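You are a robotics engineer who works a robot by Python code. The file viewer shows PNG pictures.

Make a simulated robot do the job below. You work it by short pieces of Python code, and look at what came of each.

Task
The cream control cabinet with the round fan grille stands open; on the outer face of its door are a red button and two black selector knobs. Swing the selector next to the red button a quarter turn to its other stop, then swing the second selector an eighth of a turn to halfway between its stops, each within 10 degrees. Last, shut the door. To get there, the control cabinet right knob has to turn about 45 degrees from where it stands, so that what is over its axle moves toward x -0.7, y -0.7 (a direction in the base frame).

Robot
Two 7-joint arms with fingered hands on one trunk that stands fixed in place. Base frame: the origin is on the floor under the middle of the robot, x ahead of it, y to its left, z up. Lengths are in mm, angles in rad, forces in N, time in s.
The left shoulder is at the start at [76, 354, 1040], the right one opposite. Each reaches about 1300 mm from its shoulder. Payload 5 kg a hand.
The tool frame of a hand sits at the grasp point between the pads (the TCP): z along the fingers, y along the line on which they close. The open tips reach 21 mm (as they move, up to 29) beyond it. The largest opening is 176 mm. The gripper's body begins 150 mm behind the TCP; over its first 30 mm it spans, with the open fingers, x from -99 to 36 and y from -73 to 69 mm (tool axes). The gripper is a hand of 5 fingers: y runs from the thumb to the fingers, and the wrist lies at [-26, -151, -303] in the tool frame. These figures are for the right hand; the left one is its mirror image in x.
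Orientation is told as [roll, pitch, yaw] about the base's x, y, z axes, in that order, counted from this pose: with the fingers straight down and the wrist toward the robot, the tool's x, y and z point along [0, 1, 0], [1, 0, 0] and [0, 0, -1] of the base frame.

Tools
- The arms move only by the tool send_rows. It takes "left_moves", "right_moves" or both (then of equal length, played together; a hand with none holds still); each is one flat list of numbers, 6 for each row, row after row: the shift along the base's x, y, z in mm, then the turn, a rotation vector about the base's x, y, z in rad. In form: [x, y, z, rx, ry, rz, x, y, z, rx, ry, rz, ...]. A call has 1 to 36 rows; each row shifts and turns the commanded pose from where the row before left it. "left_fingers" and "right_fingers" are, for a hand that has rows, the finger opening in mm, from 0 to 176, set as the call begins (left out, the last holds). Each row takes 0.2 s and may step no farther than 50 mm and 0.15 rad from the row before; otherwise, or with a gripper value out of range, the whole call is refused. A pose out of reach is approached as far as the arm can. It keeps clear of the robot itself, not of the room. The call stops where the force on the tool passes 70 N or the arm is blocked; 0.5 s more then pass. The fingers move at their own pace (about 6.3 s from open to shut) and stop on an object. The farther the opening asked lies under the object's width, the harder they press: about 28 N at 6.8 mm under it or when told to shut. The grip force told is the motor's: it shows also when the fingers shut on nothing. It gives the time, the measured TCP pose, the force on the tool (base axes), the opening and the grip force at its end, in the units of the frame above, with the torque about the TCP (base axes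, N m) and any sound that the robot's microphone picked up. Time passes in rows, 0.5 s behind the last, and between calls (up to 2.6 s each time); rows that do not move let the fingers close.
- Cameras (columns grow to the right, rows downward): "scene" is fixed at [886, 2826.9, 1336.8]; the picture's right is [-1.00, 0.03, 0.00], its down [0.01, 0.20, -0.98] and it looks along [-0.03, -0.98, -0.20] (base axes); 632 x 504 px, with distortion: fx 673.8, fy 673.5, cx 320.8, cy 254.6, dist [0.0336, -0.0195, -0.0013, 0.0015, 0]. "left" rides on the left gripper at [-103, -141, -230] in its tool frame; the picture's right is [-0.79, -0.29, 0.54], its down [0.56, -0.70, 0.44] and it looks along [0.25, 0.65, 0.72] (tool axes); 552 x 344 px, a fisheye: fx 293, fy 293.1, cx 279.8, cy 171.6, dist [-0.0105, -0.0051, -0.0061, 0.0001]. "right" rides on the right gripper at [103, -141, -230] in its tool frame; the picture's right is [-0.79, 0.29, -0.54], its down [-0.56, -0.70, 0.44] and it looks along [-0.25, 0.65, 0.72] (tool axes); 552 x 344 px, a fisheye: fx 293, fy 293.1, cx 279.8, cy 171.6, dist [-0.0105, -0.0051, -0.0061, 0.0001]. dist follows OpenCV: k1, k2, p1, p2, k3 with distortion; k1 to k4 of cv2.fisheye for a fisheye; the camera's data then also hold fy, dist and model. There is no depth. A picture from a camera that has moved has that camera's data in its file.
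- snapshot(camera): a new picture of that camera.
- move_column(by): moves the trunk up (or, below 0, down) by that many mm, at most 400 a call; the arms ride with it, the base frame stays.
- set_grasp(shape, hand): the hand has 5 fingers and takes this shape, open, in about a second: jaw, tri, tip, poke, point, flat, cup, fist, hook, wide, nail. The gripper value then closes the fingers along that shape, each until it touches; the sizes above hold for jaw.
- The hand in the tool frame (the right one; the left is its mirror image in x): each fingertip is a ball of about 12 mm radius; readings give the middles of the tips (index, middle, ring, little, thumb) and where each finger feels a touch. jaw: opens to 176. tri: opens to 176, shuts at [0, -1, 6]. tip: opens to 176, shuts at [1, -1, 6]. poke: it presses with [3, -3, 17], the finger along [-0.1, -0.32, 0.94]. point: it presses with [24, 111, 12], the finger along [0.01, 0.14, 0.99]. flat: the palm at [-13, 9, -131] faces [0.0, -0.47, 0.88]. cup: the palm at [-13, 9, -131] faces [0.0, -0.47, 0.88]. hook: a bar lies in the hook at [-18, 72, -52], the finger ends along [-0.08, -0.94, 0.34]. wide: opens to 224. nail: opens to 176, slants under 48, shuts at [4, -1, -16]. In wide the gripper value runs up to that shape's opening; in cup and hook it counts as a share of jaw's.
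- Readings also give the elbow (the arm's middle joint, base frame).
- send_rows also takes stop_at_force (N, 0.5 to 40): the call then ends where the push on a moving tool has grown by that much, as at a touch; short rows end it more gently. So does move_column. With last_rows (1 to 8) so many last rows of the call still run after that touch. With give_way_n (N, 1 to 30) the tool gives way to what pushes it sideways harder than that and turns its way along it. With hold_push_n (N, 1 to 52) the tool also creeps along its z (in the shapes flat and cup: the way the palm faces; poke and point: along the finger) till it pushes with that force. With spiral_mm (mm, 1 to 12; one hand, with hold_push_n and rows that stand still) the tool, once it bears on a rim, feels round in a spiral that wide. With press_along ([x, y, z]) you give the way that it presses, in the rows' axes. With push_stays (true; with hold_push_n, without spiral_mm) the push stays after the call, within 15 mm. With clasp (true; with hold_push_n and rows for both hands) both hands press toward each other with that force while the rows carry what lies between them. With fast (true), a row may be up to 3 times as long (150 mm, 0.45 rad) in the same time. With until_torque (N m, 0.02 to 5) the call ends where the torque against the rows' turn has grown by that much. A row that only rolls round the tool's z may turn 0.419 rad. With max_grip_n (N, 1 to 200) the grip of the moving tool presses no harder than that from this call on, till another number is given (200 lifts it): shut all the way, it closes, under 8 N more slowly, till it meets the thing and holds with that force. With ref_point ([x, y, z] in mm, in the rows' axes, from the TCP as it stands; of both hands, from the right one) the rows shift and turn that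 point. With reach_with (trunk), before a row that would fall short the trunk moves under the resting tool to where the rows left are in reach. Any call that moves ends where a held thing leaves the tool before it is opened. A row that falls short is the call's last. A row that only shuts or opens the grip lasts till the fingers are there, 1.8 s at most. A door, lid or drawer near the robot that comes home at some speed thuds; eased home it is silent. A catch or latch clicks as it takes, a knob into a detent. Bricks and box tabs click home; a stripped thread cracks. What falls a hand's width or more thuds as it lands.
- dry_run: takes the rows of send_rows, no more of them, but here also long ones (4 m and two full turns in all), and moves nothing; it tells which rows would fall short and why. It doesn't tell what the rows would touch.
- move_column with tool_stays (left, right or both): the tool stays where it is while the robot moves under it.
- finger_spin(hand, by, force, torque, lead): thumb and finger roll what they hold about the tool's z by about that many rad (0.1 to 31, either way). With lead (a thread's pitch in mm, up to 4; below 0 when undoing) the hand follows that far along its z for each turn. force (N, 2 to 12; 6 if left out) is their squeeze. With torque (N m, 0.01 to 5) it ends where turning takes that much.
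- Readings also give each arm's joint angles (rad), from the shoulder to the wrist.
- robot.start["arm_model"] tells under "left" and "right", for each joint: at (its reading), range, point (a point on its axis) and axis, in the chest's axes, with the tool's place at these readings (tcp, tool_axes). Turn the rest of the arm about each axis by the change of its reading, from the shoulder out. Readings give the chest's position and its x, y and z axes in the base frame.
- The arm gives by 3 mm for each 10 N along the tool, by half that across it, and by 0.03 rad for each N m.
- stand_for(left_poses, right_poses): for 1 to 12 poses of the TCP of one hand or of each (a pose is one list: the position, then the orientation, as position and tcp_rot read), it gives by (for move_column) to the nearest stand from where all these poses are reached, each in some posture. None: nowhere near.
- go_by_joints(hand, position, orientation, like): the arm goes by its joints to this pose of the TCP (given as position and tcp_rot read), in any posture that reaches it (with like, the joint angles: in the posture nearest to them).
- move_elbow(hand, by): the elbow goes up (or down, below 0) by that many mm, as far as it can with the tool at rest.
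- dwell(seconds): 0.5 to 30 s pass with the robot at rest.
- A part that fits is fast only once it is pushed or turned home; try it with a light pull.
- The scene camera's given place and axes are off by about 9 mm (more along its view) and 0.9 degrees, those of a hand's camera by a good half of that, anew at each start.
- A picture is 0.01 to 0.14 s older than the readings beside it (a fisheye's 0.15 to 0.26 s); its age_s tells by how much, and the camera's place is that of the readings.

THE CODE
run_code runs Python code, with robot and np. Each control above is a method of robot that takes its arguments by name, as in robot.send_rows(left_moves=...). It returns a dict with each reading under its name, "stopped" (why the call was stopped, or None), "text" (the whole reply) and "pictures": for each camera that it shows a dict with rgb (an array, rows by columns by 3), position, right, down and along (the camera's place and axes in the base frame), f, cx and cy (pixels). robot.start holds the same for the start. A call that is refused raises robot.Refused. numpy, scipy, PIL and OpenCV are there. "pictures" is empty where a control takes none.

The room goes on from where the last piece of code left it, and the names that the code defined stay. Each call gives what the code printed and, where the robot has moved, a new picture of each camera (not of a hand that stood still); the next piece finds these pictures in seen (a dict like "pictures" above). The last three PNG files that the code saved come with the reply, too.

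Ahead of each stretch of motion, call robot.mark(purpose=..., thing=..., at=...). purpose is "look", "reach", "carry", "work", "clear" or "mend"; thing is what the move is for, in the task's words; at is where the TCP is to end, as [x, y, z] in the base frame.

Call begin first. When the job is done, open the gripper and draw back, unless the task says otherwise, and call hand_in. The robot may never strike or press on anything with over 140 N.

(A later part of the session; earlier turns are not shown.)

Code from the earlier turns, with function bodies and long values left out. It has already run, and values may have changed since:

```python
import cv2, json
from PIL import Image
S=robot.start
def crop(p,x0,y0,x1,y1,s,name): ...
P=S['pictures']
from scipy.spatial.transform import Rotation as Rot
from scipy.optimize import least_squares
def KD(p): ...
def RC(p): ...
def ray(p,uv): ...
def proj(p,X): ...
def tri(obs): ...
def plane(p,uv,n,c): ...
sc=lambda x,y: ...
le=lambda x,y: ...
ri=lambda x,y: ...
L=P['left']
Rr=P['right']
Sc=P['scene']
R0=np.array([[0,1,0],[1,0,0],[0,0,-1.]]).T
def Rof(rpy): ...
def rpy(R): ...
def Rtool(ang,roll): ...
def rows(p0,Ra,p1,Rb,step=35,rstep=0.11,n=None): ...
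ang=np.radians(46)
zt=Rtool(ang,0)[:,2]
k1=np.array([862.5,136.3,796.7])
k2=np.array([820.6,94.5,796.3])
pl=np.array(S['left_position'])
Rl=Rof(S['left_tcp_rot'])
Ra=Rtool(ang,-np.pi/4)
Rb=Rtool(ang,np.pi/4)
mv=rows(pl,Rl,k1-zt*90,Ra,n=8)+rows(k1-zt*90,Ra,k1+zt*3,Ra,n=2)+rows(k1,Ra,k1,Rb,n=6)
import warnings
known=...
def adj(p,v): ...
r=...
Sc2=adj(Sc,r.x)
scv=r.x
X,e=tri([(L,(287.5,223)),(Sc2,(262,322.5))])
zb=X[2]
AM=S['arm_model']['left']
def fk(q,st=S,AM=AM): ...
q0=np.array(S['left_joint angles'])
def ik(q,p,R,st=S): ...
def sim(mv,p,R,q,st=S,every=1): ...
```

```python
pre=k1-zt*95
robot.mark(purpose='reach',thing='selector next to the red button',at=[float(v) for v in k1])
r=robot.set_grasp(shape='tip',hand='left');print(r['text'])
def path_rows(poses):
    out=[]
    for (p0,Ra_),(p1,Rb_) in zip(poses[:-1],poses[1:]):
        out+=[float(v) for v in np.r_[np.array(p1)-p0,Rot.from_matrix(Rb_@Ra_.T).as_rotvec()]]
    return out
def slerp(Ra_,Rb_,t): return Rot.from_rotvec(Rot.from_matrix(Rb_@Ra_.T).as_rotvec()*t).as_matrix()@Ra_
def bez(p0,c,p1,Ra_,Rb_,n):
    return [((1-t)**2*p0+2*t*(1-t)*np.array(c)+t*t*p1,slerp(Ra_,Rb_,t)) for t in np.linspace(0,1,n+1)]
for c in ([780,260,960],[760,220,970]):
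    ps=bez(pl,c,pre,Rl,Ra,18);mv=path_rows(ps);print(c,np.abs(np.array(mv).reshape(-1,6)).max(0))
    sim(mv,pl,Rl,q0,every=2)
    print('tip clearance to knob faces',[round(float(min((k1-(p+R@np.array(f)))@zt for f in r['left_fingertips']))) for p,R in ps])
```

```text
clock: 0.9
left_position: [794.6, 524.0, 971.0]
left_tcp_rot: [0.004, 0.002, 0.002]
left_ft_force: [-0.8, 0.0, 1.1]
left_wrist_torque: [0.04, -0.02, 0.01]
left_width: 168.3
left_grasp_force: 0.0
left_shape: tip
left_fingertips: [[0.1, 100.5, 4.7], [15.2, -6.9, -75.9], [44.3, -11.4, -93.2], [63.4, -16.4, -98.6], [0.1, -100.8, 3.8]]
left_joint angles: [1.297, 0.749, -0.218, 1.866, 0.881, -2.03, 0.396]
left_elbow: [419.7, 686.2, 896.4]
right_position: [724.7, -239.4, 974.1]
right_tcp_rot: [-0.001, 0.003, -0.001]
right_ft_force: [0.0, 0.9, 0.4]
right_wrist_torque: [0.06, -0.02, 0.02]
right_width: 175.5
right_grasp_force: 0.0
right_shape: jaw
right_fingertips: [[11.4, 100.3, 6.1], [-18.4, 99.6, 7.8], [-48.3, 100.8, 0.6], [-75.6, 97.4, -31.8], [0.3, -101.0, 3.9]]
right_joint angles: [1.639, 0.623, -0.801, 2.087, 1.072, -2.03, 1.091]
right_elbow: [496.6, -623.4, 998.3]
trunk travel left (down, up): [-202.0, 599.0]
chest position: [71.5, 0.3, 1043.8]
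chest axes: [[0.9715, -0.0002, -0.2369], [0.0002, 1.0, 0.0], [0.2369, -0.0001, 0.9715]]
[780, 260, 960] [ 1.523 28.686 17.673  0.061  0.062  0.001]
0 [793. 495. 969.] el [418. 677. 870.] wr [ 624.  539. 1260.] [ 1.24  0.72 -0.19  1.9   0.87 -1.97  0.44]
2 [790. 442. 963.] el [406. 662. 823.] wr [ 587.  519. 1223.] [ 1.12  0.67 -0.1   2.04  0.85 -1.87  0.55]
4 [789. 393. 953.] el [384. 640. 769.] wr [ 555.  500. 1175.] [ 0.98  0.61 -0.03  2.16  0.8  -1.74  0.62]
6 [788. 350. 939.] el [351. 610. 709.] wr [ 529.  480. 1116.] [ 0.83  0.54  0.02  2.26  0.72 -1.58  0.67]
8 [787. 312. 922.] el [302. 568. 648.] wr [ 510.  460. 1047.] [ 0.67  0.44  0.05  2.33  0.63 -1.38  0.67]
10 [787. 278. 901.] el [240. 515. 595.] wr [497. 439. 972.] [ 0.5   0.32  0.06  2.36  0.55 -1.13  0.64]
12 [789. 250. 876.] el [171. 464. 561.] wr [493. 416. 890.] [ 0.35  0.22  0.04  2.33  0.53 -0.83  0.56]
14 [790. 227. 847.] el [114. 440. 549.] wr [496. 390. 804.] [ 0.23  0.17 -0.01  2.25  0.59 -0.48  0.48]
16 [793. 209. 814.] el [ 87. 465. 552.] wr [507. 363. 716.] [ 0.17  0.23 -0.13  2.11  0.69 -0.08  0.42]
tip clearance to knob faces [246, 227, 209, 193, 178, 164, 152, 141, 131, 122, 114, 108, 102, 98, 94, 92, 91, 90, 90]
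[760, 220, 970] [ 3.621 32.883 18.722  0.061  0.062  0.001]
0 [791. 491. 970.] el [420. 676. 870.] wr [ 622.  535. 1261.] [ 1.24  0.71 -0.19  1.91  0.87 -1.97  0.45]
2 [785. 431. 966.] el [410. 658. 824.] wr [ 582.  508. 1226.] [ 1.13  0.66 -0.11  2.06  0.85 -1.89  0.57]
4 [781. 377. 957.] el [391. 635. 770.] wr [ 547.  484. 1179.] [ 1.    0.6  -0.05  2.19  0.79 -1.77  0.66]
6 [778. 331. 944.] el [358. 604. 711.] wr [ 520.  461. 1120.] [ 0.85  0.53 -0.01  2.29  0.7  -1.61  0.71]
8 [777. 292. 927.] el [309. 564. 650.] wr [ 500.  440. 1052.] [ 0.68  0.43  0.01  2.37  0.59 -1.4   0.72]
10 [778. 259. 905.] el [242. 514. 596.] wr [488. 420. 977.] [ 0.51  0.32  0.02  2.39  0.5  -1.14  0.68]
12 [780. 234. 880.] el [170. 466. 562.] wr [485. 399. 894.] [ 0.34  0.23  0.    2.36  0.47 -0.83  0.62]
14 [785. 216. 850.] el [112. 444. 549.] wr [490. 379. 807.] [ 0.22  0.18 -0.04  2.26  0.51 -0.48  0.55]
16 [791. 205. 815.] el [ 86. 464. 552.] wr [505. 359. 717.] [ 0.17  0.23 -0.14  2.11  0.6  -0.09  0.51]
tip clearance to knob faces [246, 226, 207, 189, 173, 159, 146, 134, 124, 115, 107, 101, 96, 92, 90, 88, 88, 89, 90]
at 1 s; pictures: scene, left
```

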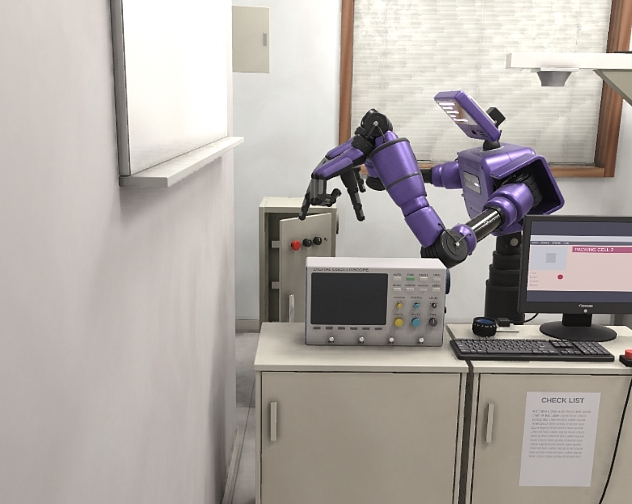

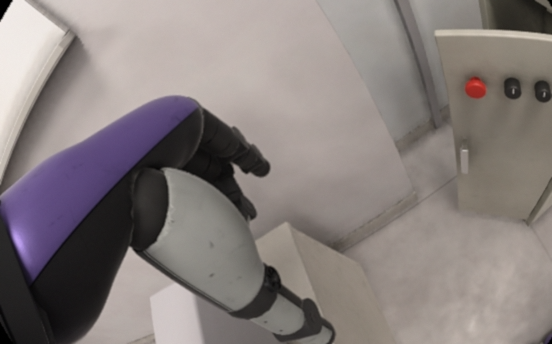

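```python
def cur(r): return np.array(r['left_position']),Rof(r['left_tcp_rot'])
def show(r):
    print('\n'.join(l for l in r['text'].split('\n') if not l.startswith('right_')));print('stopped',r['stopped'])
p,R=cur(r)
ps=bez(p,[770,240,965],pre,R,Ra,18);mv=path_rows(ps)
print(robot.dry_run(left_moves=mv)['text'])
r=robot.send_rows(left_moves=mv[:36],left_fingers=56);show(r)
views=[P['left'],r['pictures']['left']] if 'left' in r['pictures'] else [P['left']]
sim(mv[36:],*cur(r),np.array(r['left_joint angles']),st=r)
```

```text
every row is in reach
left fingertips at the last pose, as now bent (base frame): [[844.0, 251.0, 868.0], [736.0, 264.0, 781.0], [737.0, 287.0, 757.0], [738.0, 303.0, 742.0], [745.0, 148.0, 725.0]]
clock: 5.2
left_position: [782.1, 361.6, 949.7]
left_tcp_rot: [-0.383, -0.365, 0.074]
left_ft_force: [-0.1, 1.2, 0.6]
left_wrist_torque: [0.02, -0.03, 0.02]
left_width: 56.9
left_grasp_force: 0.1
left_shape: tip
left_fingertips: [[0.1, 38.7, 6.3], [14.7, -6.5, -82.2], [44.6, -13.0, -97.0], [62.8, -15.0, -108.1], [0.0, -42.9, 5.3]]
left_joint angles: [0.941, 0.799, -0.136, 2.265, 0.871, -1.527, 0.841]
left_elbow: [335.8, 710.0, 800.9]
left joints allow a turn about the tool's z of: [3.84, -1.92]
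trunk travel left (down, up): [-202.0, 599.0]
chest position: [71.5, 0.3, 1043.8]
chest axes: [[0.9715, -0.0002, -0.2369], [0.0002, 1.0, 0.0], [0.2369, -0.0001, 0.9715]]
stopped None
0 [781. 340. 943.] el [322. 693. 766.] wr [ 523.  471. 1118.] [ 0.86  0.76 -0.13  2.28  0.79 -1.43  0.86]
1 [781. 320. 934.] el [304. 679. 735.] wr [ 512.  460. 1085.] [ 0.77  0.72 -0.11  2.32  0.72 -1.34  0.89]
2 [781. 301. 925.] el [282. 661. 703.] wr [ 503.  450. 1050.] [ 0.68  0.67 -0.09  2.35  0.64 -1.24  0.9 ]
3 [781. 284. 915.] el [257. 640. 671.] wr [ 496.  440. 1013.] [ 0.59  0.61 -0.08  2.37  0.56 -1.14  0.91]
4 [781. 268. 904.] el [229. 614. 641.] wr [491. 429. 974.] [ 0.51  0.55 -0.08  2.38  0.48 -1.02  0.9 ]
5 [782. 254. 892.] el [199. 586. 614.] wr [488. 418. 934.] [ 0.42  0.49 -0.08  2.37  0.42 -0.88  0.89]
6 [783. 242. 878.] el [169. 558. 593.] wr [487. 407. 892.] [ 0.35  0.43 -0.09  2.35  0.37 -0.73  0.87]
7 [784. 231. 864.] el [140. 531. 577.] wr [489. 396. 849.] [ 0.28  0.37 -0.1   2.31  0.34 -0.58  0.85]
8 [786. 221. 849.] el [116. 509. 566.] wr [492. 385. 806.] [ 0.23  0.32 -0.11  2.26  0.32 -0.41  0.83]
9 [788. 213. 833.] el [ 98. 491. 559.] wr [497. 373. 761.] [ 0.2   0.29 -0.13  2.19  0.31 -0.24  0.82]
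10 [790. 207. 816.] el [ 87. 477. 556.] wr [505. 361. 716.] [ 0.17  0.26 -0.16  2.11  0.31 -0.07  0.81]
11 [793. 202. 797.] el [ 83. 468. 553.] wr [514. 349. 671.] [ 0.17  0.24 -0.19  2.02  0.32  0.11  0.82]
at 5 s; pictures: scene, left
```

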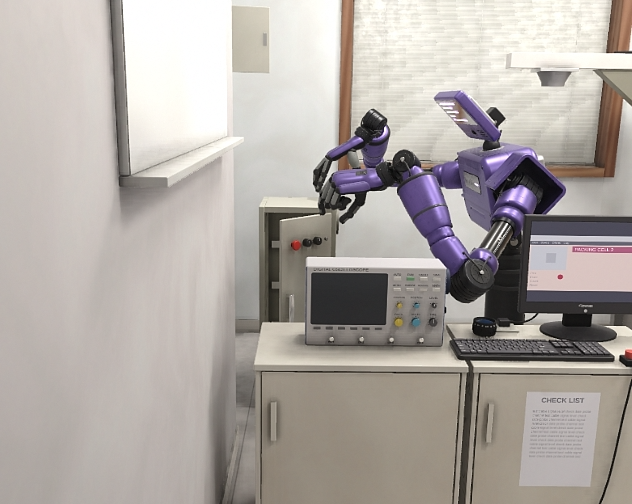

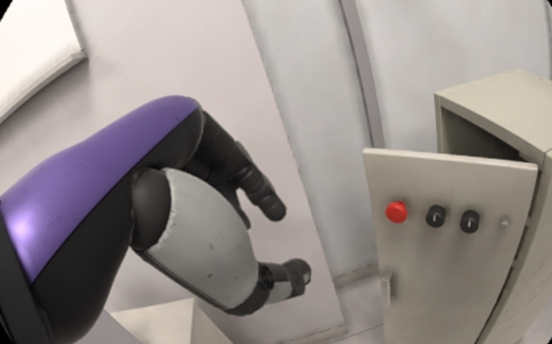

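```python
views=[P['left'],seen['left']]
Sn=adj(seen['scene'],scv)
crop(Sn,380,130,632,370,5,'a.png')
print('mon base front',plane(Sn,(585,341.5),[0,0,1],625))
for y in (700,750,800):print(y,[plane(Sn,uv,[0,1,0],y).round() for uv in [(523,215),(517,312)]])
q1=np.array(r['left_joint angles'])
pp,RR,pj,ax=fk(q1,r);J=np.r_[np.cross(ax,(pp-pj)/1000).T,ax.T];nv=np.linalg.svd(J)[2][-1];nv*=np.sign(nv[1]);print('null',nv, pp)
rg=np.array(AM['range']);mid=rg.mean(1);hw=(rg[:,1]-rg[:,0])/2
print('pull mid',nv@(mid-q1),'weighted',nv@((mid-q1)/hw**2),'start',nv@(q0-q1))
La=np.linalg.norm(pj[3]-pj[1]);Lb=np.linalg.norm(pj[5]-pj[3]);wt=RR.T@(pj[5]-pp);print(La,Lb,wt)
boxes={'bench':([-400,655,0],[1025,1040,627]),'osc':([450,750,625],[880,890,878]),'mon':([-230,690,660],[175,790,1005]),'lens':([200,690,625],[335,790,670])}
def dbox(X,b): return np.linalg.norm(np.maximum(0,np.maximum(np.array(b[0])-X,X-np.array(b[1]))),axis=-1)
def elbow(sh,wr,sw):
    d=np.linalg.norm(wr-sh);u=(wr-sh)/d;a=(La**2-Lb**2+d*d)/(2*d);rad=np.sqrt(max(0,La**2-a*a))
    o=np.cross([0,0,1],u);o/=np.linalg.norm(o);up=np.cross(u,o)
    return sh+a*u+rad*(np.cos(sw)*o+np.sin(sw)*up)
def clear(sh,el,wr):
    t=np.linspace(0,1,15)[:,None];X=np.r_[sh+(el-sh)*t,el+(wr-el)*t]
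    return min((dbox(X,b).min(),k) for k,b in boxes.items())
def swivel(r):
    pj=fk(np.array(r['left_joint angles']),r)[2];sh,el,wr=pj[1],pj[3],pj[5]
    u=(wr-sh)/np.linalg.norm(wr-sh);o=np.cross([0,0,1],u);o/=np.linalg.norm(o)
    return np.degrees(np.arctan2((el-sh)@np.cross(u,o),(el-sh)@o)),clear(sh,el,wr)
print(swivel(S),swivel(r))
sws=np.arange(-90,46,15)
def table(poses,sh):
    print(sh,sws)
    for p_,R_ in poses:
        wr=p_+R_@wt
        print(wr.round(),round(np.linalg.norm(wr-sh)),' '.join('%3d%s'%(lambda c:(c[0],c[1][0]))(clear(sh,elbow(sh,wr,np.radians(s)),wr)) for s in sws))
allp=ps[6::2]+[(k1,Rtool(ang,a)) for a in(-.785,0,.785)]
for sh in ([76,354,1040],[76,354,1240],[5,354,1240]): table(allp,np.array(sh,float))
```

```text
mon base front [ -1.227 823.344 625.   ]
700 [array([ 185.,  700., 1006.]), array([179., 700., 682.])]
750 [array([ 201.,  750., 1014.]), array([195., 750., 698.])]
800 [array([ 218.,  800., 1022.]), array([212., 800., 713.])]
null [ 0.116  0.592 -0.419  0.     0.227  0.489  0.413] [768.307 362.424 961.381]
pull mid 0.30960312208243573 weighted 0.1893985878983788 start -0.38172824866354127
500.5011262070519 462.34079445943553 [  26.244 -150.674 -302.626]
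(np.float64(-56.66116707029549), (np.float64(70.77919249505594), 'osc')) (np.float64(-49.880664389963606), (np.float64(115.87847049131109), 'osc'))
[  76.  354. 1040.] [-90 -75 -60 -45 -30 -15   0  15  30  45]
[ 537.  481. 1149.] 490 216b 133b  98l 106m  61m  32m  80m 149m 213m 265m
[ 513.  460. 1085.] 452 229b 126b  67l  88m  50m  24m  55m 129m 197m 255m
[ 497.  440. 1013.] 431 251b 146b  51b  51l  33m  20m  31m 105m 177m 239m
[490. 418. 934.] 432 269b 168b  64b  15l  19m  23m  31m  85m 156m 222m
[490. 396. 850.] 458 282b 184b  81b  27m  11m  24m  47m  85m 148m 213m
[499. 373. 761.] 506 292b 194b  94b  15b   6m  37m  70m 104o 151o 217m
[515. 349. 672.] 573 300b 201b 108b  28b  17l  61m 100m  75o 122o 201o
[584. 283. 672.] 631 309b 218b 134b  64b  53l  95l  88o 102o 175o 262o
[663. 365. 646.] 707 290b 213b 134b  67b  54l  89l  91o  78o 136o 207o
[732. 436. 709.] 739 233b 194b 119b  67b  66l 105o  75o  81o 138o 195o
[  76.  354. 1240.] [-90 -75 -60 -45 -30 -15   0  15  30  45]
[ 537.  481. 1149.] 487 291b 191m  93m  33m  22m  89m 191m 271m 333m 378m
[ 513.  460. 1085.] 476 300b 200m  99m  10m   0m  51m 158m 246m 312m 356o
[ 497.  440. 1013.] 486 309m 218m 116m  26m   0m  18m 122m 216m 285m 327o
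[490. 418. 934.] 518 316m 231m 131m  42m   0m   6m  95m 186m 258m 296o
[490. 396. 850.] 571 324m 238b 143m  59m   0m   8m  81m 162m 224o 268o
[499. 373. 761.] 639 312b 242b 156m  80m  20m  36m  87m 156m 199o 251o
[515. 349. 672.] 718 309b 248b 176m 110m  61m  79m 123m 153o 192o 248o
[584. 283. 672.] 765 329b 264b 203m 155m 146m 169m 169o 196o 253o 314o
[663. 365. 646.] 835 290b 272b 221m 184m 173m 182m 173o 185o 223o 266o
[732. 436. 709.] 848 233b 233b 223m 191m 179m 166o 157o 178o 208o 233b
[   5.  354. 1240.] [-90 -75 -60 -45 -30 -15   0  15  30  45]
[ 537.  481. 1149.] 554 287m 185m  91m  19m   8m  86m 188m 270m 332m 378m
[ 513.  460. 1085.] 542 294m 198m 102m  17m   0m  50m 152m 244m 310m 356o
[ 497.  440. 1013.] 549 301m 214m 117m  32m   0m  14m 114m 208m 276m 330o
[490. 418. 934.] 577 310m 227m 132m  49m   0m   0m  81m 173m 247m 303o
[490. 396. 850.] 624 318b 237b 147m  69m   7m   0m  59m 141m 217m 278o
[499. 373. 761.] 688 312b 244b 165m  94m  39m  23m  62m 128m 200m 263o
[515. 349. 672.] 764 309b 256b 190m 130m  84m  72m 107m 149m 205m 262m
[584. 283. 672.] 814 341b 285b 227m 180m 159m 168m 190m 222m 264m 308m
[663. 365. 646.] 887 290b 284b 246m 215m 200m 199m 208m 226m 253m 280b
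[732. 436. 709.] 904 233b 233b 233b 222m 207m 202m 207m 222o 233b 233b
at 5 s; pictures: a.png
```

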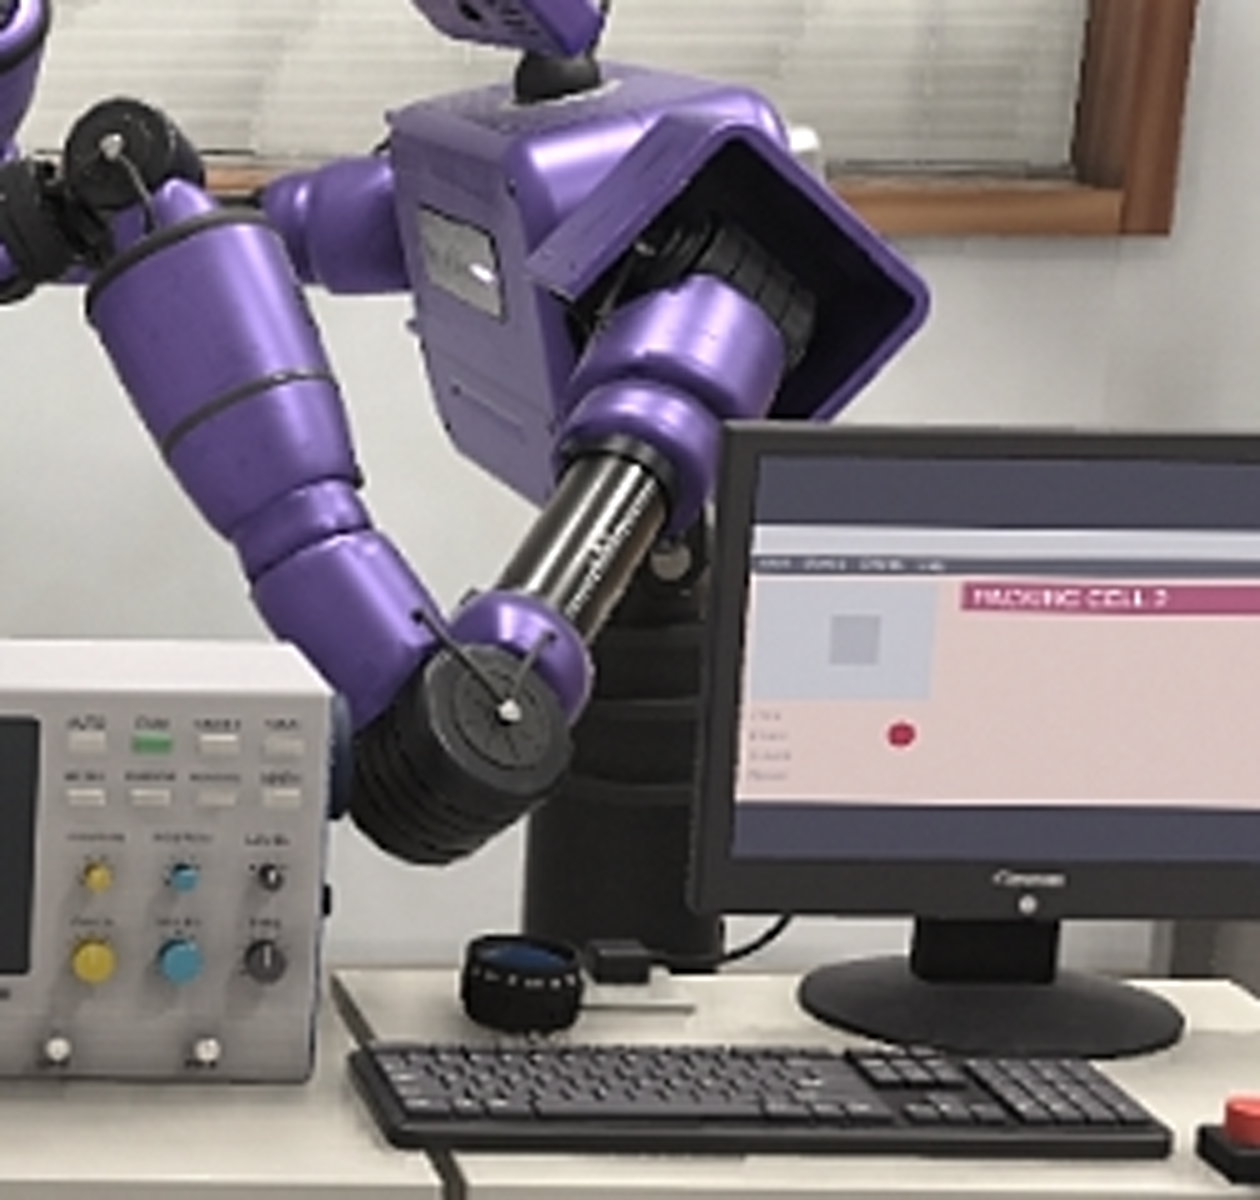

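```python
boxes['mon']=([-230,715,660],[212,800,1020]);boxes['lens']=([200,700,625],[335,790,668])
def nullv(q,st):
    pp,RR,pj,ax=fk(q,st);J=np.r_[np.cross(ax,(pp-pj)/1000).T,ax.T];nv=np.linalg.svd(J)[2][-1];return nv
def sw(q,st): 
    d=dict(st);d['left_joint angles']=q;return swivel(d)
def setsw(q,st,target):
    p_,R_=fk(q,st)[:2]
    for _ in range(200):
        s=sw(q,st)[0]
        if abs(s-target)<.7:break
        nv=nullv(q,st)*.02
        if (sw(q+nv,st)[0]-s)*(target-s)<0:nv=-nv
        q=ik(q+nv,p_,R_,st)
    return q
def sim2(poses,q,st,pull=0,every=2):
    for i,((p0,A),(p1,B)) in enumerate(zip(poses[:-1],poses[1:])):
        for t in (.33,.66,1):
            nv=nullv(q,st);q=ik(q+nv*(nv@(mid-q))*pull/3,p0+(p1-p0)*t,slerp(A,B,t),st)
        s,c=sw(q,st)
        if i%every==every-1:print(i,p1.round(),'el',fk(q,st)[2][3].round(),'sw',round(s),round(c[0]),c[1],q.round(2))
    return q
job=ps[6:]+[(k1-zt*45,Ra),(k1,Ra)]+[(k1,Rtool(ang,a)) for a in np.linspace(-.785,.785,9)[1:]]
for tg in (-80,-92):
    q=setsw(q1,r,tg);print(tg,q,fk(q,r)[2][3]);sim2(job,q,r)
```

```text
-80 [ 0.938  0.344  0.126  2.265  0.635 -1.864  0.484] [410.033 527.046 710.29 ]
1 [782. 320. 934.] el [362. 479. 649.] sw -83 177 bench [ 0.78  0.24  0.14  2.32  0.57 -1.65  0.48]
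3 [782. 284. 914.] el [297. 426. 597.] sw -86 228 bench [ 0.61  0.13  0.16  2.37  0.53 -1.41  0.45]
5 [783. 255. 891.] el [220. 372. 561.] sw -91 273 bench [ 0.44  0.02  0.15  2.37  0.55 -1.12  0.37]
7 [786. 231. 863.] el [146. 339. 545.] sw -93 295 bench [ 0.29 -0.04  0.13  2.31  0.66 -0.8   0.24]
9 [789. 214. 832.] el [ 93. 363. 540.] sw -89 288 bench [ 0.18  0.01  0.03  2.19  0.9  -0.42  0.07]
11 [794. 202. 797.] el [104. 538. 576.] sw -62 117 bench [ 0.21  0.4  -0.32  2.02  1.19  0.23  0.04]
13 [862. 136. 797.] el [174. 467. 563.] sw -70 188 bench [ 0.36  0.26 -0.37  1.87  1.16  0.2  -0.03]
15 [862. 136. 797.] el [242. 585. 629.] sw -46 70 bench [ 0.54  0.53 -0.65  1.75  0.89  0.51  0.14]
17 [862. 136. 797.] el [286. 631. 680.] sw -33 58 bench [ 0.69  0.64 -0.8   1.65  0.64  0.67  0.16]
19 [862. 136. 797.] el [319. 658. 726.] sw -25 71 lens [ 0.83  0.71 -0.91  1.57  0.41  0.77  0.12]
21 [862. 136. 797.] el [344. 680. 771.] sw -20 105 lens [ 0.95  0.77 -1.    1.54  0.18  0.81  0.05]
-92 [ 0.971  0.164  0.221  2.265  0.5   -1.969  0.309] [435.568 443.877 704.168]
1 [782. 320. 934.] el [383. 390. 647.] sw -95 265 bench [ 0.82  0.06  0.24  2.32  0.47 -1.75  0.3 ]
3 [782. 284. 914.] el [316. 333. 602.] sw -99 306 bench [ 0.65 -0.06  0.26  2.37  0.48 -1.51  0.26]
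5 [783. 255. 891.] el [237. 277. 573.] sw -104 332 bench [ 0.49 -0.17  0.26  2.37  0.56 -1.24  0.17]
7 [786. 231. 863.] el [163. 242. 561.] sw -107 333 bench [ 0.33 -0.24  0.24  2.31  0.72 -0.94  0.02]
9 [789. 214. 832.] el [106. 248. 552.] sw -105 312 bench [ 0.21 -0.23  0.19  2.19  1.04 -0.64 -0.22]
11 [794. 202. 797.] el [ 78. 261. 549.] sw -104 309 bench [ 0.16 -0.2   0.13  2.02  1.66 -0.47 -0.77]
13 [862. 136. 797.] el [139. 221. 562.] sw -110 361 mon [ 0.28 -0.28  0.08  1.87  1.65 -0.43 -0.88]
15 [862. 136. 797.] el [177. 227. 567.] sw -111 333 bench [ 0.36 -0.27  0.19  1.75  1.88 -0.73 -1.39]
17 [862. 136. 797.] el [219. 264. 569.] sw -107 290 bench [ 0.45 -0.2   0.23  1.65  1.94 -0.98 -1.71]
19 [862. 136. 797.] el [258. 311. 577.] sw -101 253 bench [ 0.53 -0.1   0.22  1.57  1.94 -1.17 -1.97]
21 [862. 136. 797.] el [292. 356. 589.] sw -95 233 bench [ 0.6  -0.01  0.18  1.54  1.88 -1.32 -2.2 ]
at 5 s; pictures: none, as the robot has not moved
```

```python
pre=k1-zt*70
def jline(qa,qb,st,n=10):
    for t in np.linspace(0,1,n+1):
        q=qa+(qb-qa)*t;p_,R_,pj,_=fk(q,st);s,c=sw(q,st)
        print(round(t,2),p_.round(),'gap',round((k1-p_)@zt),'el',pj[3].round(),round(s),round(c[0]),c[1])
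for name,st in dict(bowed={'chest position':[71.5,0,1244],'chest axes':r['chest axes']},upright={'chest position':[0,0,1244],'chest axes':np.eye(3)}).items():
    p_,R_=fk(q1,r)[:2];qa=ik(q1,p_+[0,0,200],R_,st);print(name,qa,sw(qa,st))
    qb=ik(np.array([.3,.2,-.2,1.5,.8,.5,.2]),pre,Ra,st);qb=setsw(qb,st,-75);print(qb)
    jline(qa,qb,st)
    sim2([(pre,Ra),(k1,Ra)]+[(k1,Rtool(ang,a)) for a in np.linspace(-.785,.785,9)[1:]],qb,st,every=3)
```

```text
bowed [ 0.94   0.799 -0.135  2.265  0.871 -1.526  0.841] (np.float64(-49.87518653650574), (np.float64(103.52409245815117), 'mon'))
[ 0.18   0.183 -0.247  1.573  0.105  0.526  0.965]
0.0 [ 768.  362. 1161.] gap 225 el [334. 708. 999.] -50 104 mon
0.1 [ 821.  337. 1149.] gap 169 el [328. 686. 963.] -51 111 mon
0.2 [ 866.  319. 1129.] gap 124 el [316. 662. 928.] -53 115 mon
0.3 [ 903.  306. 1103.] gap 89 el [301. 637. 894.] -54 118 mon
0.4 [ 929.  297. 1070.] gap 63 el [280. 611. 863.] -56 125 mon
0.5 [ 944.  288. 1030.] gap 47 el [256. 583. 834.] -58 139 mon
0.6 [945. 277. 985.] gap 38 el [228. 555. 808.] -60 160 mon
0.7 [933. 262. 937.] gap 37 el [197. 526. 787.] -63 189 mon
0.8 [906. 243. 888.] gap 42 el [163. 497. 769.] -66 212 bench
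0.9 [866. 217. 840.] gap 53 el [127. 467. 756.] -70 228 bench
1.0 [812. 185. 797.] gap 70 el [ 89. 436. 747.] -75 250 bench
2 [862. 136. 797.] el [186. 429. 758.] sw -72 261 bench [ 0.38  0.17 -0.32  1.31 -0.06  0.78  0.8 ]
5 [862. 136. 797.] el [248. 470. 785.] sw -62 241 bench [ 0.52  0.26 -0.37  1.15 -0.28  1.07  0.55]
8 [862. 136. 797.] el [289. 515. 817.] sw -54 214 mon [ 0.62  0.36 -0.43  1.14 -0.53  1.18  0.27]
upright [ 0.786  0.755 -0.233  2.102  0.828 -1.455  0.777] (np.float64(-49.886719091819174), (np.float64(79.77698773421994), 'mon'))
[ 0.083  0.165 -0.257  1.416  0.093  0.542  0.998]
0.0 [ 768.  362. 1161.] gap 225 el [ 295.  690. 1010.] -50 80 mon
0.1 [ 821.  340. 1146.] gap 172 el [291. 667. 976.] -51 91 mon
0.2 [ 865.  324. 1126.] gap 128 el [282. 644. 943.] -53 100 mon
0.3 [ 901.  312. 1098.] gap 95 el [270. 619. 910.] -55 112 mon
0.4 [ 926.  302. 1065.] gap 70 el [253. 594. 879.] -57 128 mon
0.5 [ 939.  293. 1026.] gap 54 el [233. 568. 851.] -59 149 mon
0.6 [940. 281. 982.] gap 45 el [209. 541. 825.] -61 174 mon
0.7 [928. 265. 936.] gap 42 el [183. 513. 802.] -64 202 mon
0.8 [902. 244. 888.] gap 46 el [153. 485. 782.] -67 230 bench
0.9 [864. 217. 841.] gap 55 el [122. 456. 766.] -70 243 bench
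1.0 [812. 185. 797.] gap 70 el [ 88. 427. 754.] -74 261 bench
2 [862. 136. 797.] el [188. 413. 780.] sw -72 286 bench [ 0.29  0.14 -0.32  1.1  -0.06  0.84  0.83]
5 [862. 136. 797.] el [255. 445. 818.] sw -63 262 bench [ 0.45  0.21 -0.39  0.89 -0.28  1.16  0.55]
8 [862. 136. 797.] el [295. 482. 855.] sw -55 233 bench [ 0.56  0.29 -0.47  0.85 -0.51  1.29  0.24]
at 5 s; pictures: none, as the robot has not moved
```

```python
robot.mark(purpose='reach',thing='selector next to the red button',at=[float(v) for v in k1])
r=robot.move_elbow(hand='left',by=-75);print(r['left_elbow'],r['stopped'],swivel(r))
if r['left_elbow'][1]<630:
    r=robot.move_column(by=200)
print(r['text']);print(swivel(r))
pre=k1-zt*90
qa=np.array(r['left_joint angles']);off=np.array(r['left_position'])-fk(qa,r)[0];print('off',off)
qb=ik(np.array([.3,.2,-.2,1.5,.8,.5,.2]),pre-off,Ra,r);qb=setsw(qb,r,-72);print(qb);jline(qa,qb,r)
```

```text
[387.7, 582.8, 723.8] None (np.float64(-71.60380816754683), (np.float64(120.85167945719579), 'bench'))
clock: 9.9
left_position: [782.3, 363.2, 1147.2]
left_tcp_rot: [-0.38, -0.363, 0.072]
left_ft_force: [1.1, 0.1, -1.0]
left_wrist_torque: [-0.04, 0.05, -0.03]
left_width: 57.3
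left_grasp_force: 0.0
left_shape: tip
left_fingertips: [[0.1, 38.7, 6.3], [14.7, -6.5, -82.2], [42.6, -10.8, -97.3], [62.8, -15.0, -108.1], [0.0, -42.9, 5.3]]
left_joint angles: [0.794, 0.604, -0.059, 2.187, 0.766, -1.623, 0.675]
left_elbow: [336.9, 635.8, 957.4]
right_position: [727.0, -239.2, 1171.2]
right_tcp_rot: [-0.001, 0.001, 0.001]
right_ft_force: [0.7, 0.3, -0.3]
right_wrist_torque: [0.01, 0.15, 0.03]
right_width: 175.5
right_grasp_force: 0.2
right_shape: jaw
right_fingertips: [[11.4, 100.3, 6.1], [-18.4, 99.6, 7.8], [-48.3, 100.8, 0.6], [-75.6, 97.4, -31.8], [0.3, -101.0, 3.9]]
right_joint angles: [1.433, 0.572, -0.752, 2.012, 0.977, -2.033, 0.993]
right_elbow: [466.5, -602.8, 1179.6]
trunk travel left (down, up): [-402.0, 399.0]
chest position: [37.2, -0.9, 1242.3]
chest axes: [[0.9964, -0.0001, -0.0845], [0.0001, 1.0, -0.0001], [0.0845, 0.0, 0.9964]]
(np.float64(-61.57680536248721), (np.float64(148.13503849501583), 'mon'))
off [ 12.768   1.217 -10.749]
[ 0.038  0.221 -0.259  1.59   0.167  0.508  0.94 ]
0.0 [ 770.  362. 1158.] gap 224 el [342. 635. 955.] -62 148 mon
0.1 [ 819.  339. 1138.] gap 172 el [327. 618. 925.] -62 149 mon
0.2 [ 861.  322. 1114.] gap 130 el [308. 601. 895.] -62 149 mon
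0.3 [ 894.  308. 1084.] gap 97 el [285. 584. 868.] -62 150 mon
0.4 [ 916.  297. 1050.] gap 73 el [260. 566. 843.] -63 156 mon
0.5 [ 927.  287. 1011.] gap 58 el [232. 548. 820.] -63 168 mon
0.6 [925. 276. 970.] gap 52 el [202. 530. 799.] -64 185 mon
0.7 [910. 262. 928.] gap 53 el [169. 511. 782.] -65 204 mon
0.8 [882. 244. 885.] gap 61 el [135. 492. 768.] -67 215 bench
0.9 [840. 223. 845.] gap 76 el [ 99. 473. 757.] -69 224 bench
1.0 [785. 198. 807.] gap 98 el [ 62. 454. 750.] -71 236 bench
at 10 s; pictures: scene, right, left
```

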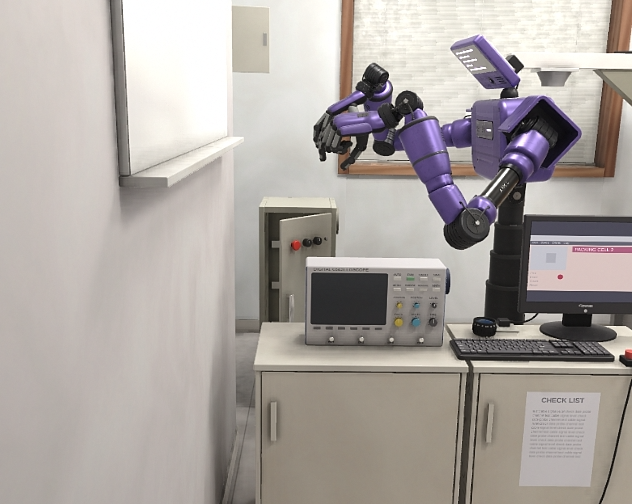

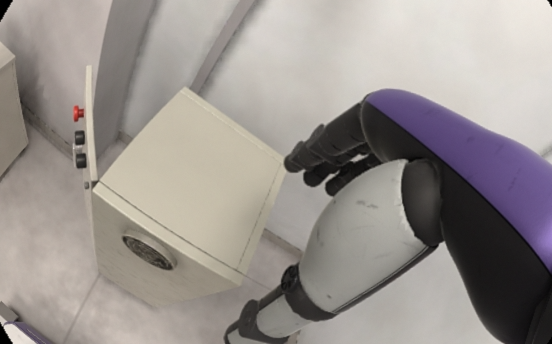

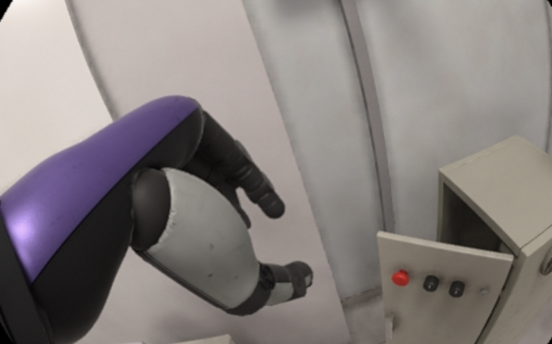

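```python
views.append(seen['left']);rviews=[P['right'],seen['right']]
g=[]
for t in np.linspace(0,1,21):
    p_,R_=fk(qa+(qb-qa)*t,r)[:2];g.append(min((k1-(p_+off+R_@np.array(f)))@zt for f in r['left_fingertips']+[[0,75,-40],[0,90,-90]])-12)
print(np.round(g))
if min(g)>0:
    r=robot.go_by_joints(hand='left',position=[float(v) for v in pre],orientation=[float(v) for v in rpy(Ra)],like=[float(v) for v in qb]);show(r);print(swivel(r))
```

```text
[176. 150. 126. 105.  86.  69.  55.  44.  34.  27.  22.  18.  17.  18.  21.  25.  31.  39.  48.  59.  72.]
Traceback (most recent call last):
  File "code12", line 8, in <module>
    r=robot.go_by_joints(hand='left',position=[float(v) for v in pre],orientation=[float(v) for v in rpy(Ra)],like=[float(v) for v in qb]);show(r);print(swivel(r))
Refused: it found no way there; nothing moved
at 10 s; pictures: scene
```

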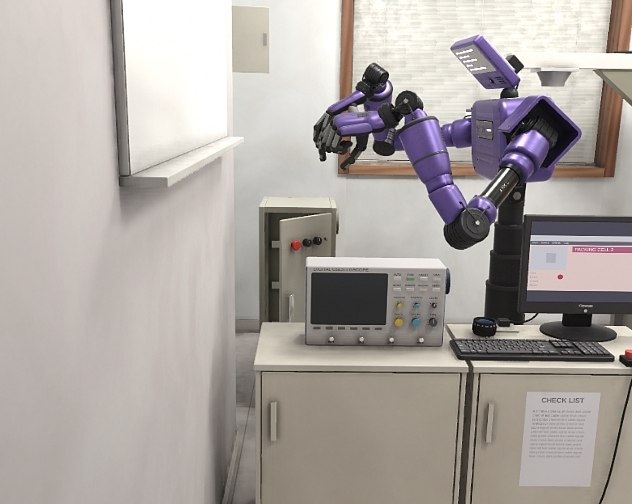

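```python
print(rpy(Ra),rpy(ps[6][1]),np.abs(Rof(rpy(Ra))-Ra).max())
pre=k1-zt*130
qb=ik(np.array([.3,.2,-.2,1.5,.8,.5,.2]),pre-off,Ra,r);qb=setsw(qb,r,-68);print(qb);jline(qa,qb,r)
jp=[fk(qa+(qb-qa)*t,r)[:2] for t in np.linspace(0,1,11)]
table(jp,fk(qa,r)[2][1])
```

```text
[-1.571 -0.785  0.803] [-0.383 -0.362  0.077] 3.3306690738754696e-16
[-0.022  0.27  -0.24   1.646  0.191  0.521  0.95 ]
0.0 [ 770.  362. 1158.] gap 224 el [342. 635. 955.] -62 148 mon
0.1 [ 817.  340. 1137.] gap 175 el [324. 620. 924.] -61 146 mon
0.2 [ 856.  324. 1111.] gap 135 el [302. 606. 894.] -61 142 mon
0.3 [ 886.  312. 1080.] gap 105 el [277. 590. 867.] -61 140 mon
0.4 [ 905.  303. 1045.] gap 85 el [249. 575. 841.] -61 145 mon
0.5 [ 913.  295. 1007.] gap 74 el [218. 559. 819.] -62 156 mon
0.6 [908. 286. 967.] gap 71 el [184. 543. 799.] -62 172 mon
0.7 [890. 276. 925.] gap 77 el [149. 527. 783.] -63 188 mon
0.8 [859. 262. 883.] gap 90 el [112. 511. 770.] -64 203 bench
0.9 [814. 245. 844.] gap 111 el [ 73. 494. 760.] -66 209 bench
1.0 [756. 225. 807.] gap 138 el [ 33. 478. 755.] -68 219 bench
[  42.083  353.199 1239.735] [-90 -75 -60 -45 -30 -15   0  15  30  45]
[ 520.  481. 1354.] 507 304o 217o 139m  77m 102m 183m 267m 333m 382m 412m
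[ 553.  478. 1299.] 529 311m 224m 139m  72m  78m 155m 246m 316m 371m 407m
[ 580.  473. 1239.] 551 316m 223m 135m  71m  55m 127m 219m 296m 356m 399m
[ 599.  466. 1174.] 572 313b 223m 133m  66m  36m 100m 190m 270m 337m 387m
[ 610.  458. 1105.] 593 310b 227m 136m  62m  31m  73m 161m 241m 312m 369m
[ 612.  448. 1034.] 613 309b 235m 144m  67m  29m  47m 131m 212m 285m 337o
[604. 436. 961.] 633 310b 237b 157m  79m  21m  29m 102m 183m 258m 308o
[587. 422. 888.] 652 313b 238b 169m  93m  32m  26m  76m 154m 230m 282o
[560. 407. 816.] 671 310b 240b 180m 106m  47m  20m  59m 130m 206m 260o
[523. 391. 747.] 690 290b 244b 190m 118m  61m  23m  56m 114m 186m 242o
[477. 372. 682.] 707 288b 248b 196b 129m  75m  39m  55m 110m 174m 230o
at 10 s; pictures: none, as the robot has not moved
```

```python
try:
    r=robot.go_by_joints(hand='left',position=[float(v) for v in pre],orientation=[float(v) for v in rpy(Ra)],like=[float(v) for v in qb]);show(r);print(swivel(r))
except robot.Refused as e: print('refused',e)
```

```text
refused it found no way there; nothing moved
at 10 s; pictures: scene
```

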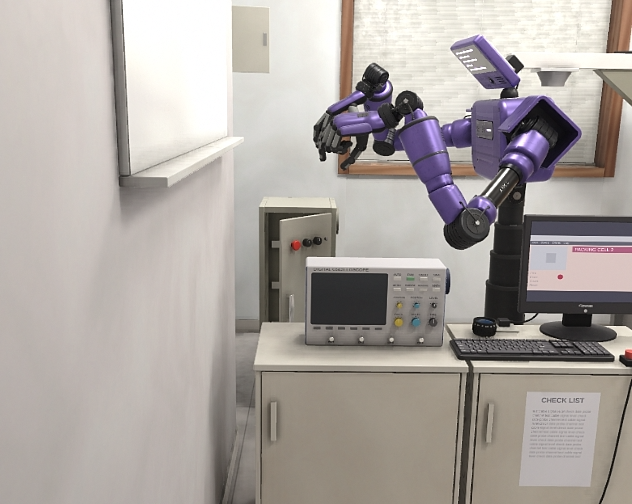

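```python
pre=k1-zt*85
qb=ik(np.array([.3,.2,-.2,1.5,.8,.5,.2]),pre-off,Ra,r);qb=setsw(qb,r,-60)
p,R=cur(r)
ps=[]
for t in np.linspace(0,1,12):
    p_,R_=fk(qa+(qb-qa)*t,r)[:2];b=np.sin(np.pi*t)
    ps.append((p_+off+b*np.array([-60,-60,0]),R_))
ps[0]=(p,R)
mv=path_rows(ps);m=np.array(mv).reshape(-1,6);print(np.linalg.norm(m[:,:3],axis=1),np.linalg.norm(m[:,3:],axis=1))
print([round(min((k1-(p_+R_@np.array(f)))@zt for f in r['left_fingertips']+[[0,75,-40],[0,90,-90]])-12) for p_,R_ in ps])
rest=[(k1-zt*40,Ra),(k1,Ra)]+[(k1,Rtool(ang,a)) for a in np.linspace(-.785,.785,9)[1:]]
for pull in (0,.15):
    print(pull);sim2([(a-off,b) for a,b in ps+rest],qa,r,pull=pull)
table([(a-off,b) for a,b in ps],fk(qa,r)[2][1])
print(robot.dry_run(left_moves=path_rows(ps+rest))['text'])
```

```text
[57.221 52.802 48.102 43.626 39.961 37.599 36.734 37.21  38.706 41.015 44.187] [0.119 0.106 0.103 0.1   0.098 0.096 0.094 0.092 0.091 0.09  0.089]
[176, 127, 84, 50, 23, 4, -6, -8, -1, 13, 36, 67]
0
1 [ 810.  271. 1112.] el [314. 568. 879.] sw -65 179 mon [ 0.63  0.45 -0.09  2.17  0.65 -1.33  0.66]
3 [ 835.  204. 1054.] el [254. 503. 812.] sw -70 216 mon [ 0.45  0.31 -0.12  2.12  0.56 -0.99  0.61]
5 [846. 169. 987.] el [182. 463. 772.] sw -74 241 bench [ 0.29  0.23 -0.15  2.01  0.58 -0.59  0.5 ]
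7 [842. 164. 913.] el [132. 487. 766.] sw -68 218 bench [ 0.18  0.29 -0.26  1.86  0.71 -0.12  0.42]
9 [814. 181. 841.] el [112. 531. 777.] sw -57 184 mon [ 0.15  0.4  -0.45  1.67  0.73  0.38  0.5 ]
11 [821. 163. 807.] el [132. 504. 771.] sw -58 209 bench [ 0.19  0.34 -0.53  1.51  0.68  0.59  0.55]
13 [850. 135. 807.] el [186. 496. 782.] sw -55 219 mon [ 0.31  0.33 -0.61  1.36  0.57  0.71  0.53]
15 [850. 135. 807.] el [230. 519. 806.] sw -46 197 mon [ 0.42  0.38 -0.69  1.22  0.36  0.91  0.44]
17 [850. 135. 807.] el [267. 537. 832.] sw -40 186 mon [ 0.52  0.43 -0.75  1.12  0.17  1.05  0.31]
19 [850. 135. 807.] el [295. 559. 860.] sw -34 177 mon [ 0.6   0.48 -0.81  1.09 -0.01  1.12  0.15]
0.15
1 [ 810.  271. 1112.] el [309. 598. 894.] sw -61 151 mon [ 0.64  0.52 -0.14  2.17  0.67 -1.28  0.73]
3 [ 835.  204. 1054.] el [254. 554. 833.] sw -62 166 mon [ 0.47  0.43 -0.2   2.12  0.54 -0.92  0.74]
5 [846. 169. 987.] el [189. 513. 789.] sw -66 202 mon [ 0.31  0.34 -0.24  2.01  0.48 -0.53  0.7 ]
7 [842. 164. 913.] el [135. 499. 770.] sw -66 212 bench [ 0.19  0.32 -0.29  1.86  0.5  -0.1   0.65]
9 [814. 181. 841.] el [100. 505. 766.] sw -62 205 bench [ 0.12  0.34 -0.38  1.67  0.52  0.34  0.66]
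11 [821. 163. 807.] el [118. 477. 761.] sw -64 223 bench [ 0.16  0.28 -0.43  1.51  0.51  0.55  0.66]
13 [850. 135. 807.] el [172. 472. 771.] sw -61 233 bench [ 0.28  0.28 -0.51  1.36  0.4   0.68  0.62]
15 [850. 135. 807.] el [217. 497. 793.] sw -53 218 mon [ 0.38  0.33 -0.58  1.22  0.22  0.89  0.53]
17 [850. 135. 807.] el [255. 518. 818.] sw -47 201 mon [ 0.47  0.38 -0.63  1.12  0.04  1.04  0.39]
19 [850. 135. 807.] el [284. 542. 844.] sw -41 187 mon [ 0.56  0.43 -0.69  1.09 -0.14  1.12  0.22]
[  42.083  353.199 1239.735] [-90 -75 -60 -45 -30 -15   0  15  30  45]
[ 523.  481. 1358.] 512 304o 216o 142m  81m 107m 187m 269m 334m 382m 413m
[ 536.  458. 1306.] 510 318m 232m 146m  79m  82m 159m 249m 320m 374m 409m
[ 549.  435. 1254.] 514 330m 238m 148m  83m  64m 136m 226m 304m 364m 405m
[ 558.  412. 1196.] 521 329b 241m 149m  82m  51m 113m 202m 283m 351m 398m
[ 565.  393. 1135.] 534 328b 245m 151m  78m  49m  91m 178m 261m 332m 388m
[ 568.  376. 1071.] 553 327b 248b 157m  80m  50m  73m 155m 239m 313m 373m
[ 568.  362. 1005.] 576 326b 245b 166m  86m  45m  60m 134m 217m 293m 356m
[566. 353. 939.] 604 325b 244b 174m  97m  45m  59m 117m 197m 273m 338m
[559. 347. 872.] 635 324b 245b 182m 108m  52m  61m 105m 179m 254m 320m
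[548. 343. 806.] 667 323b 246b 190m 118m  64m  60m 100m 164m 236m 303m
[532. 342. 743.] 698 322b 248b 197m 130m  78m  61m 101m 154m 221m 281o
[510. 341. 682.] 728 318b 250b 201b 141m  92m  67m 102m 150m 207o 262o
every row is in reach
left fingertips at the last pose, as now bent (base frame): [[847.0, 112.0, 827.0], [813.0, 204.0, 805.0], [819.0, 232.0, 821.0], [822.0, 251.0, 833.0], [886.0, 154.0, 769.0]]
at 10 s; pictures: scene
```

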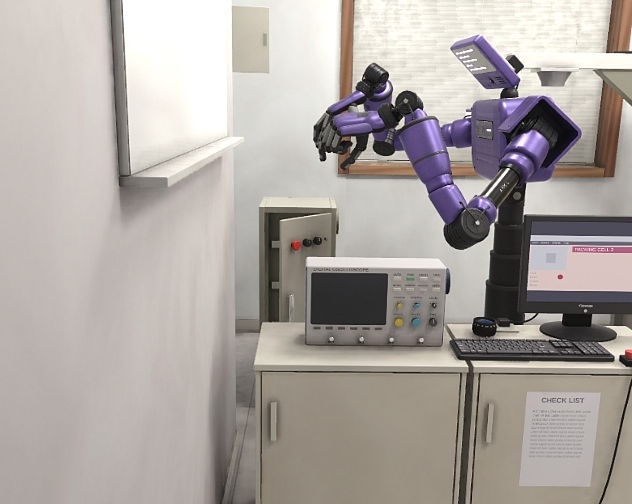

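```python
ps=[]
for t in np.linspace(0,1,13):
    p_,R_=fk(qa+(qb-qa)*t,r)[:2];b=np.sin(np.pi*t)
    ps.append((p_+off+b*np.array([-70,-30,0]),R_))
ps[0]=(p,R)
mv=path_rows(ps);m=np.array(mv).reshape(-1,6);print(np.linalg.norm(m[:,:3],axis=1).max())
g=[round(min((k1-(p_+R_@np.array(f)))@zt for f in r['left_fingertips']+[[0,75,-40],[0,90,-90]])-12) for p_,R_ in ps];print(g)
assert min(g)>15
r=robot.send_rows(left_moves=mv[:30]);s=swivel(r);print(r['left_elbow'],s,r['stopped'])
if 'left' in r['pictures']:views.append(r['pictures']['left'])
if s[0]<-57 and r['stopped'] is None:
    r=robot.send_rows(left_moves=mv[30:]);print(swivel(r))
show(r)
```

```text
45.18814353291626
[176, 138, 105, 77, 55, 38, 26, 19, 18, 21, 31, 46, 67]
[213.9, 505.0, 797.2] (np.float64(-70.96264802962297), (np.float64(210.73834491646844), 'mon')) None
(np.float64(-51.27333464741657), (np.float64(171.1717375765587), 'mon'))
clock: 13.3
left_position: [800.6, 194.5, 800.0]
left_tcp_rot: [-1.597, -0.788, 0.833]
left_ft_force: [0.7, -2.2, 0.0]
left_wrist_torque: [-0.15, -0.09, 0.08]
left_width: 57.2
left_grasp_force: 0.1
left_shape: tip
left_fingertips: [[-0.1, 40.1, 5.4], [14.7, -6.5, -82.2], [42.6, -10.8, -97.3], [62.8, -15.0, -108.1], [0.0, -42.9, 5.3]]
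left_joint angles: [0.169, 0.431, -0.576, 1.548, 0.778, 0.679, 0.503]
left_elbow: [114.9, 543.8, 785.4]
left joints allow a turn about the tool's z of: [3.491, -0.524]
trunk travel left (down, up): [-402.0, 399.0]
chest position: [35.8, -0.6, 1242.4]
chest axes: [[0.9965, -0.0002, -0.0837], [0.0002, 1.0, 0.0001], [0.0837, -0.0001, 0.9965]]
stopped None
at 13 s; pictures: scene, left
```

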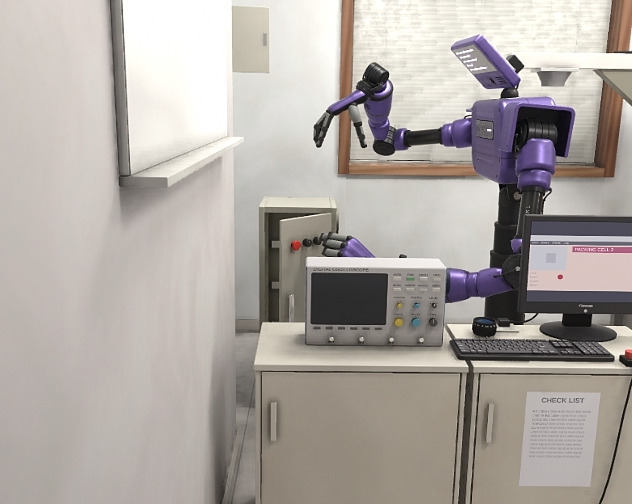

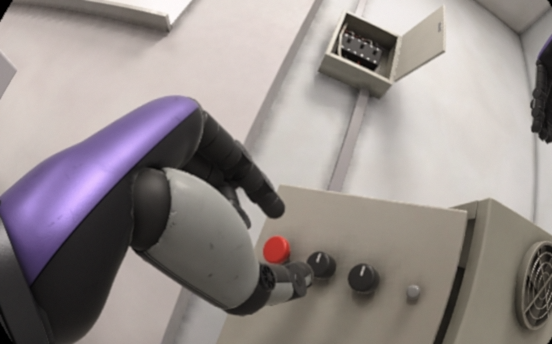

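```python
sn=robot.snapshot(camera='left');print(sn['text']);V=sn['pictures']['left'];views.append(V);print(len(views))
print(V['position'],seen['left']['position'],V['along'],seen['left']['along'])
red=np.array([911.5,186.5,796.5])
def tile(p,X,h=20,s=8):
    c=np.round(proj(p,X)[0]).astype(int)
    im=cv2.copyMakeBorder(p['rgb'],60,60,60,60,cv2.BORDER_CONSTANT)
    t=cv2.resize(im[c[1]-h+60:c[1]+h+60,c[0]-h+60:c[0]+h+60],None,fx=s,fy=s,interpolation=cv2.INTER_CUBIC)
    t=(255*(t/255.)**.65).astype(np.uint8)
    return t,c-h
def circ(X,rad,z=zt):
    u=np.array([0,0,1.]);w=np.cross(z,u);a=np.linspace(0,2*np.pi,24,endpoint=False)
    return X+rad*(np.cos(a)[:,None]*u+np.sin(a)[:,None]*w)
def sheet(vs,Xs,name,z=zt):
    rows_=[]
    for X,rad in Xs:
        row=[]
        for v in vs:
            t,o=tile(v,X)
            for q in proj(v,np.r_[circ(X,rad,z),[X]]):cv2.circle(t,tuple(int(k) for k in np.round((q-o+.5)*8-.5)),1,(0,255,0),-1)
            row.append(t)
        rows_.append(np.hstack(row))
    Image.fromarray(np.vstack(rows_)).save(name)
sheet(views,[(red,19.5),(k1,16),(k2,16)],'a.png')
crop(V,220,160,440,320,6,'b.png')
print([proj(V,cur(r)[0]+cur(r)[1]@np.array(f)) for f in r['left_fingertips']])
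```

```text
taken
4
[514.6 225.  771.1] [514.6 225.  771.1] [ 0.955 -0.023  0.296] [ 0.955 -0.023  0.296]
[array([[271.919, 205.282]]), array([[210.669, 220.446]]), array([[174.175, 235.257]]), array([[149.166, 246.526]]), array([[296.221, 274.122]])]
at 13 s; pictures: a.png, b.png
```

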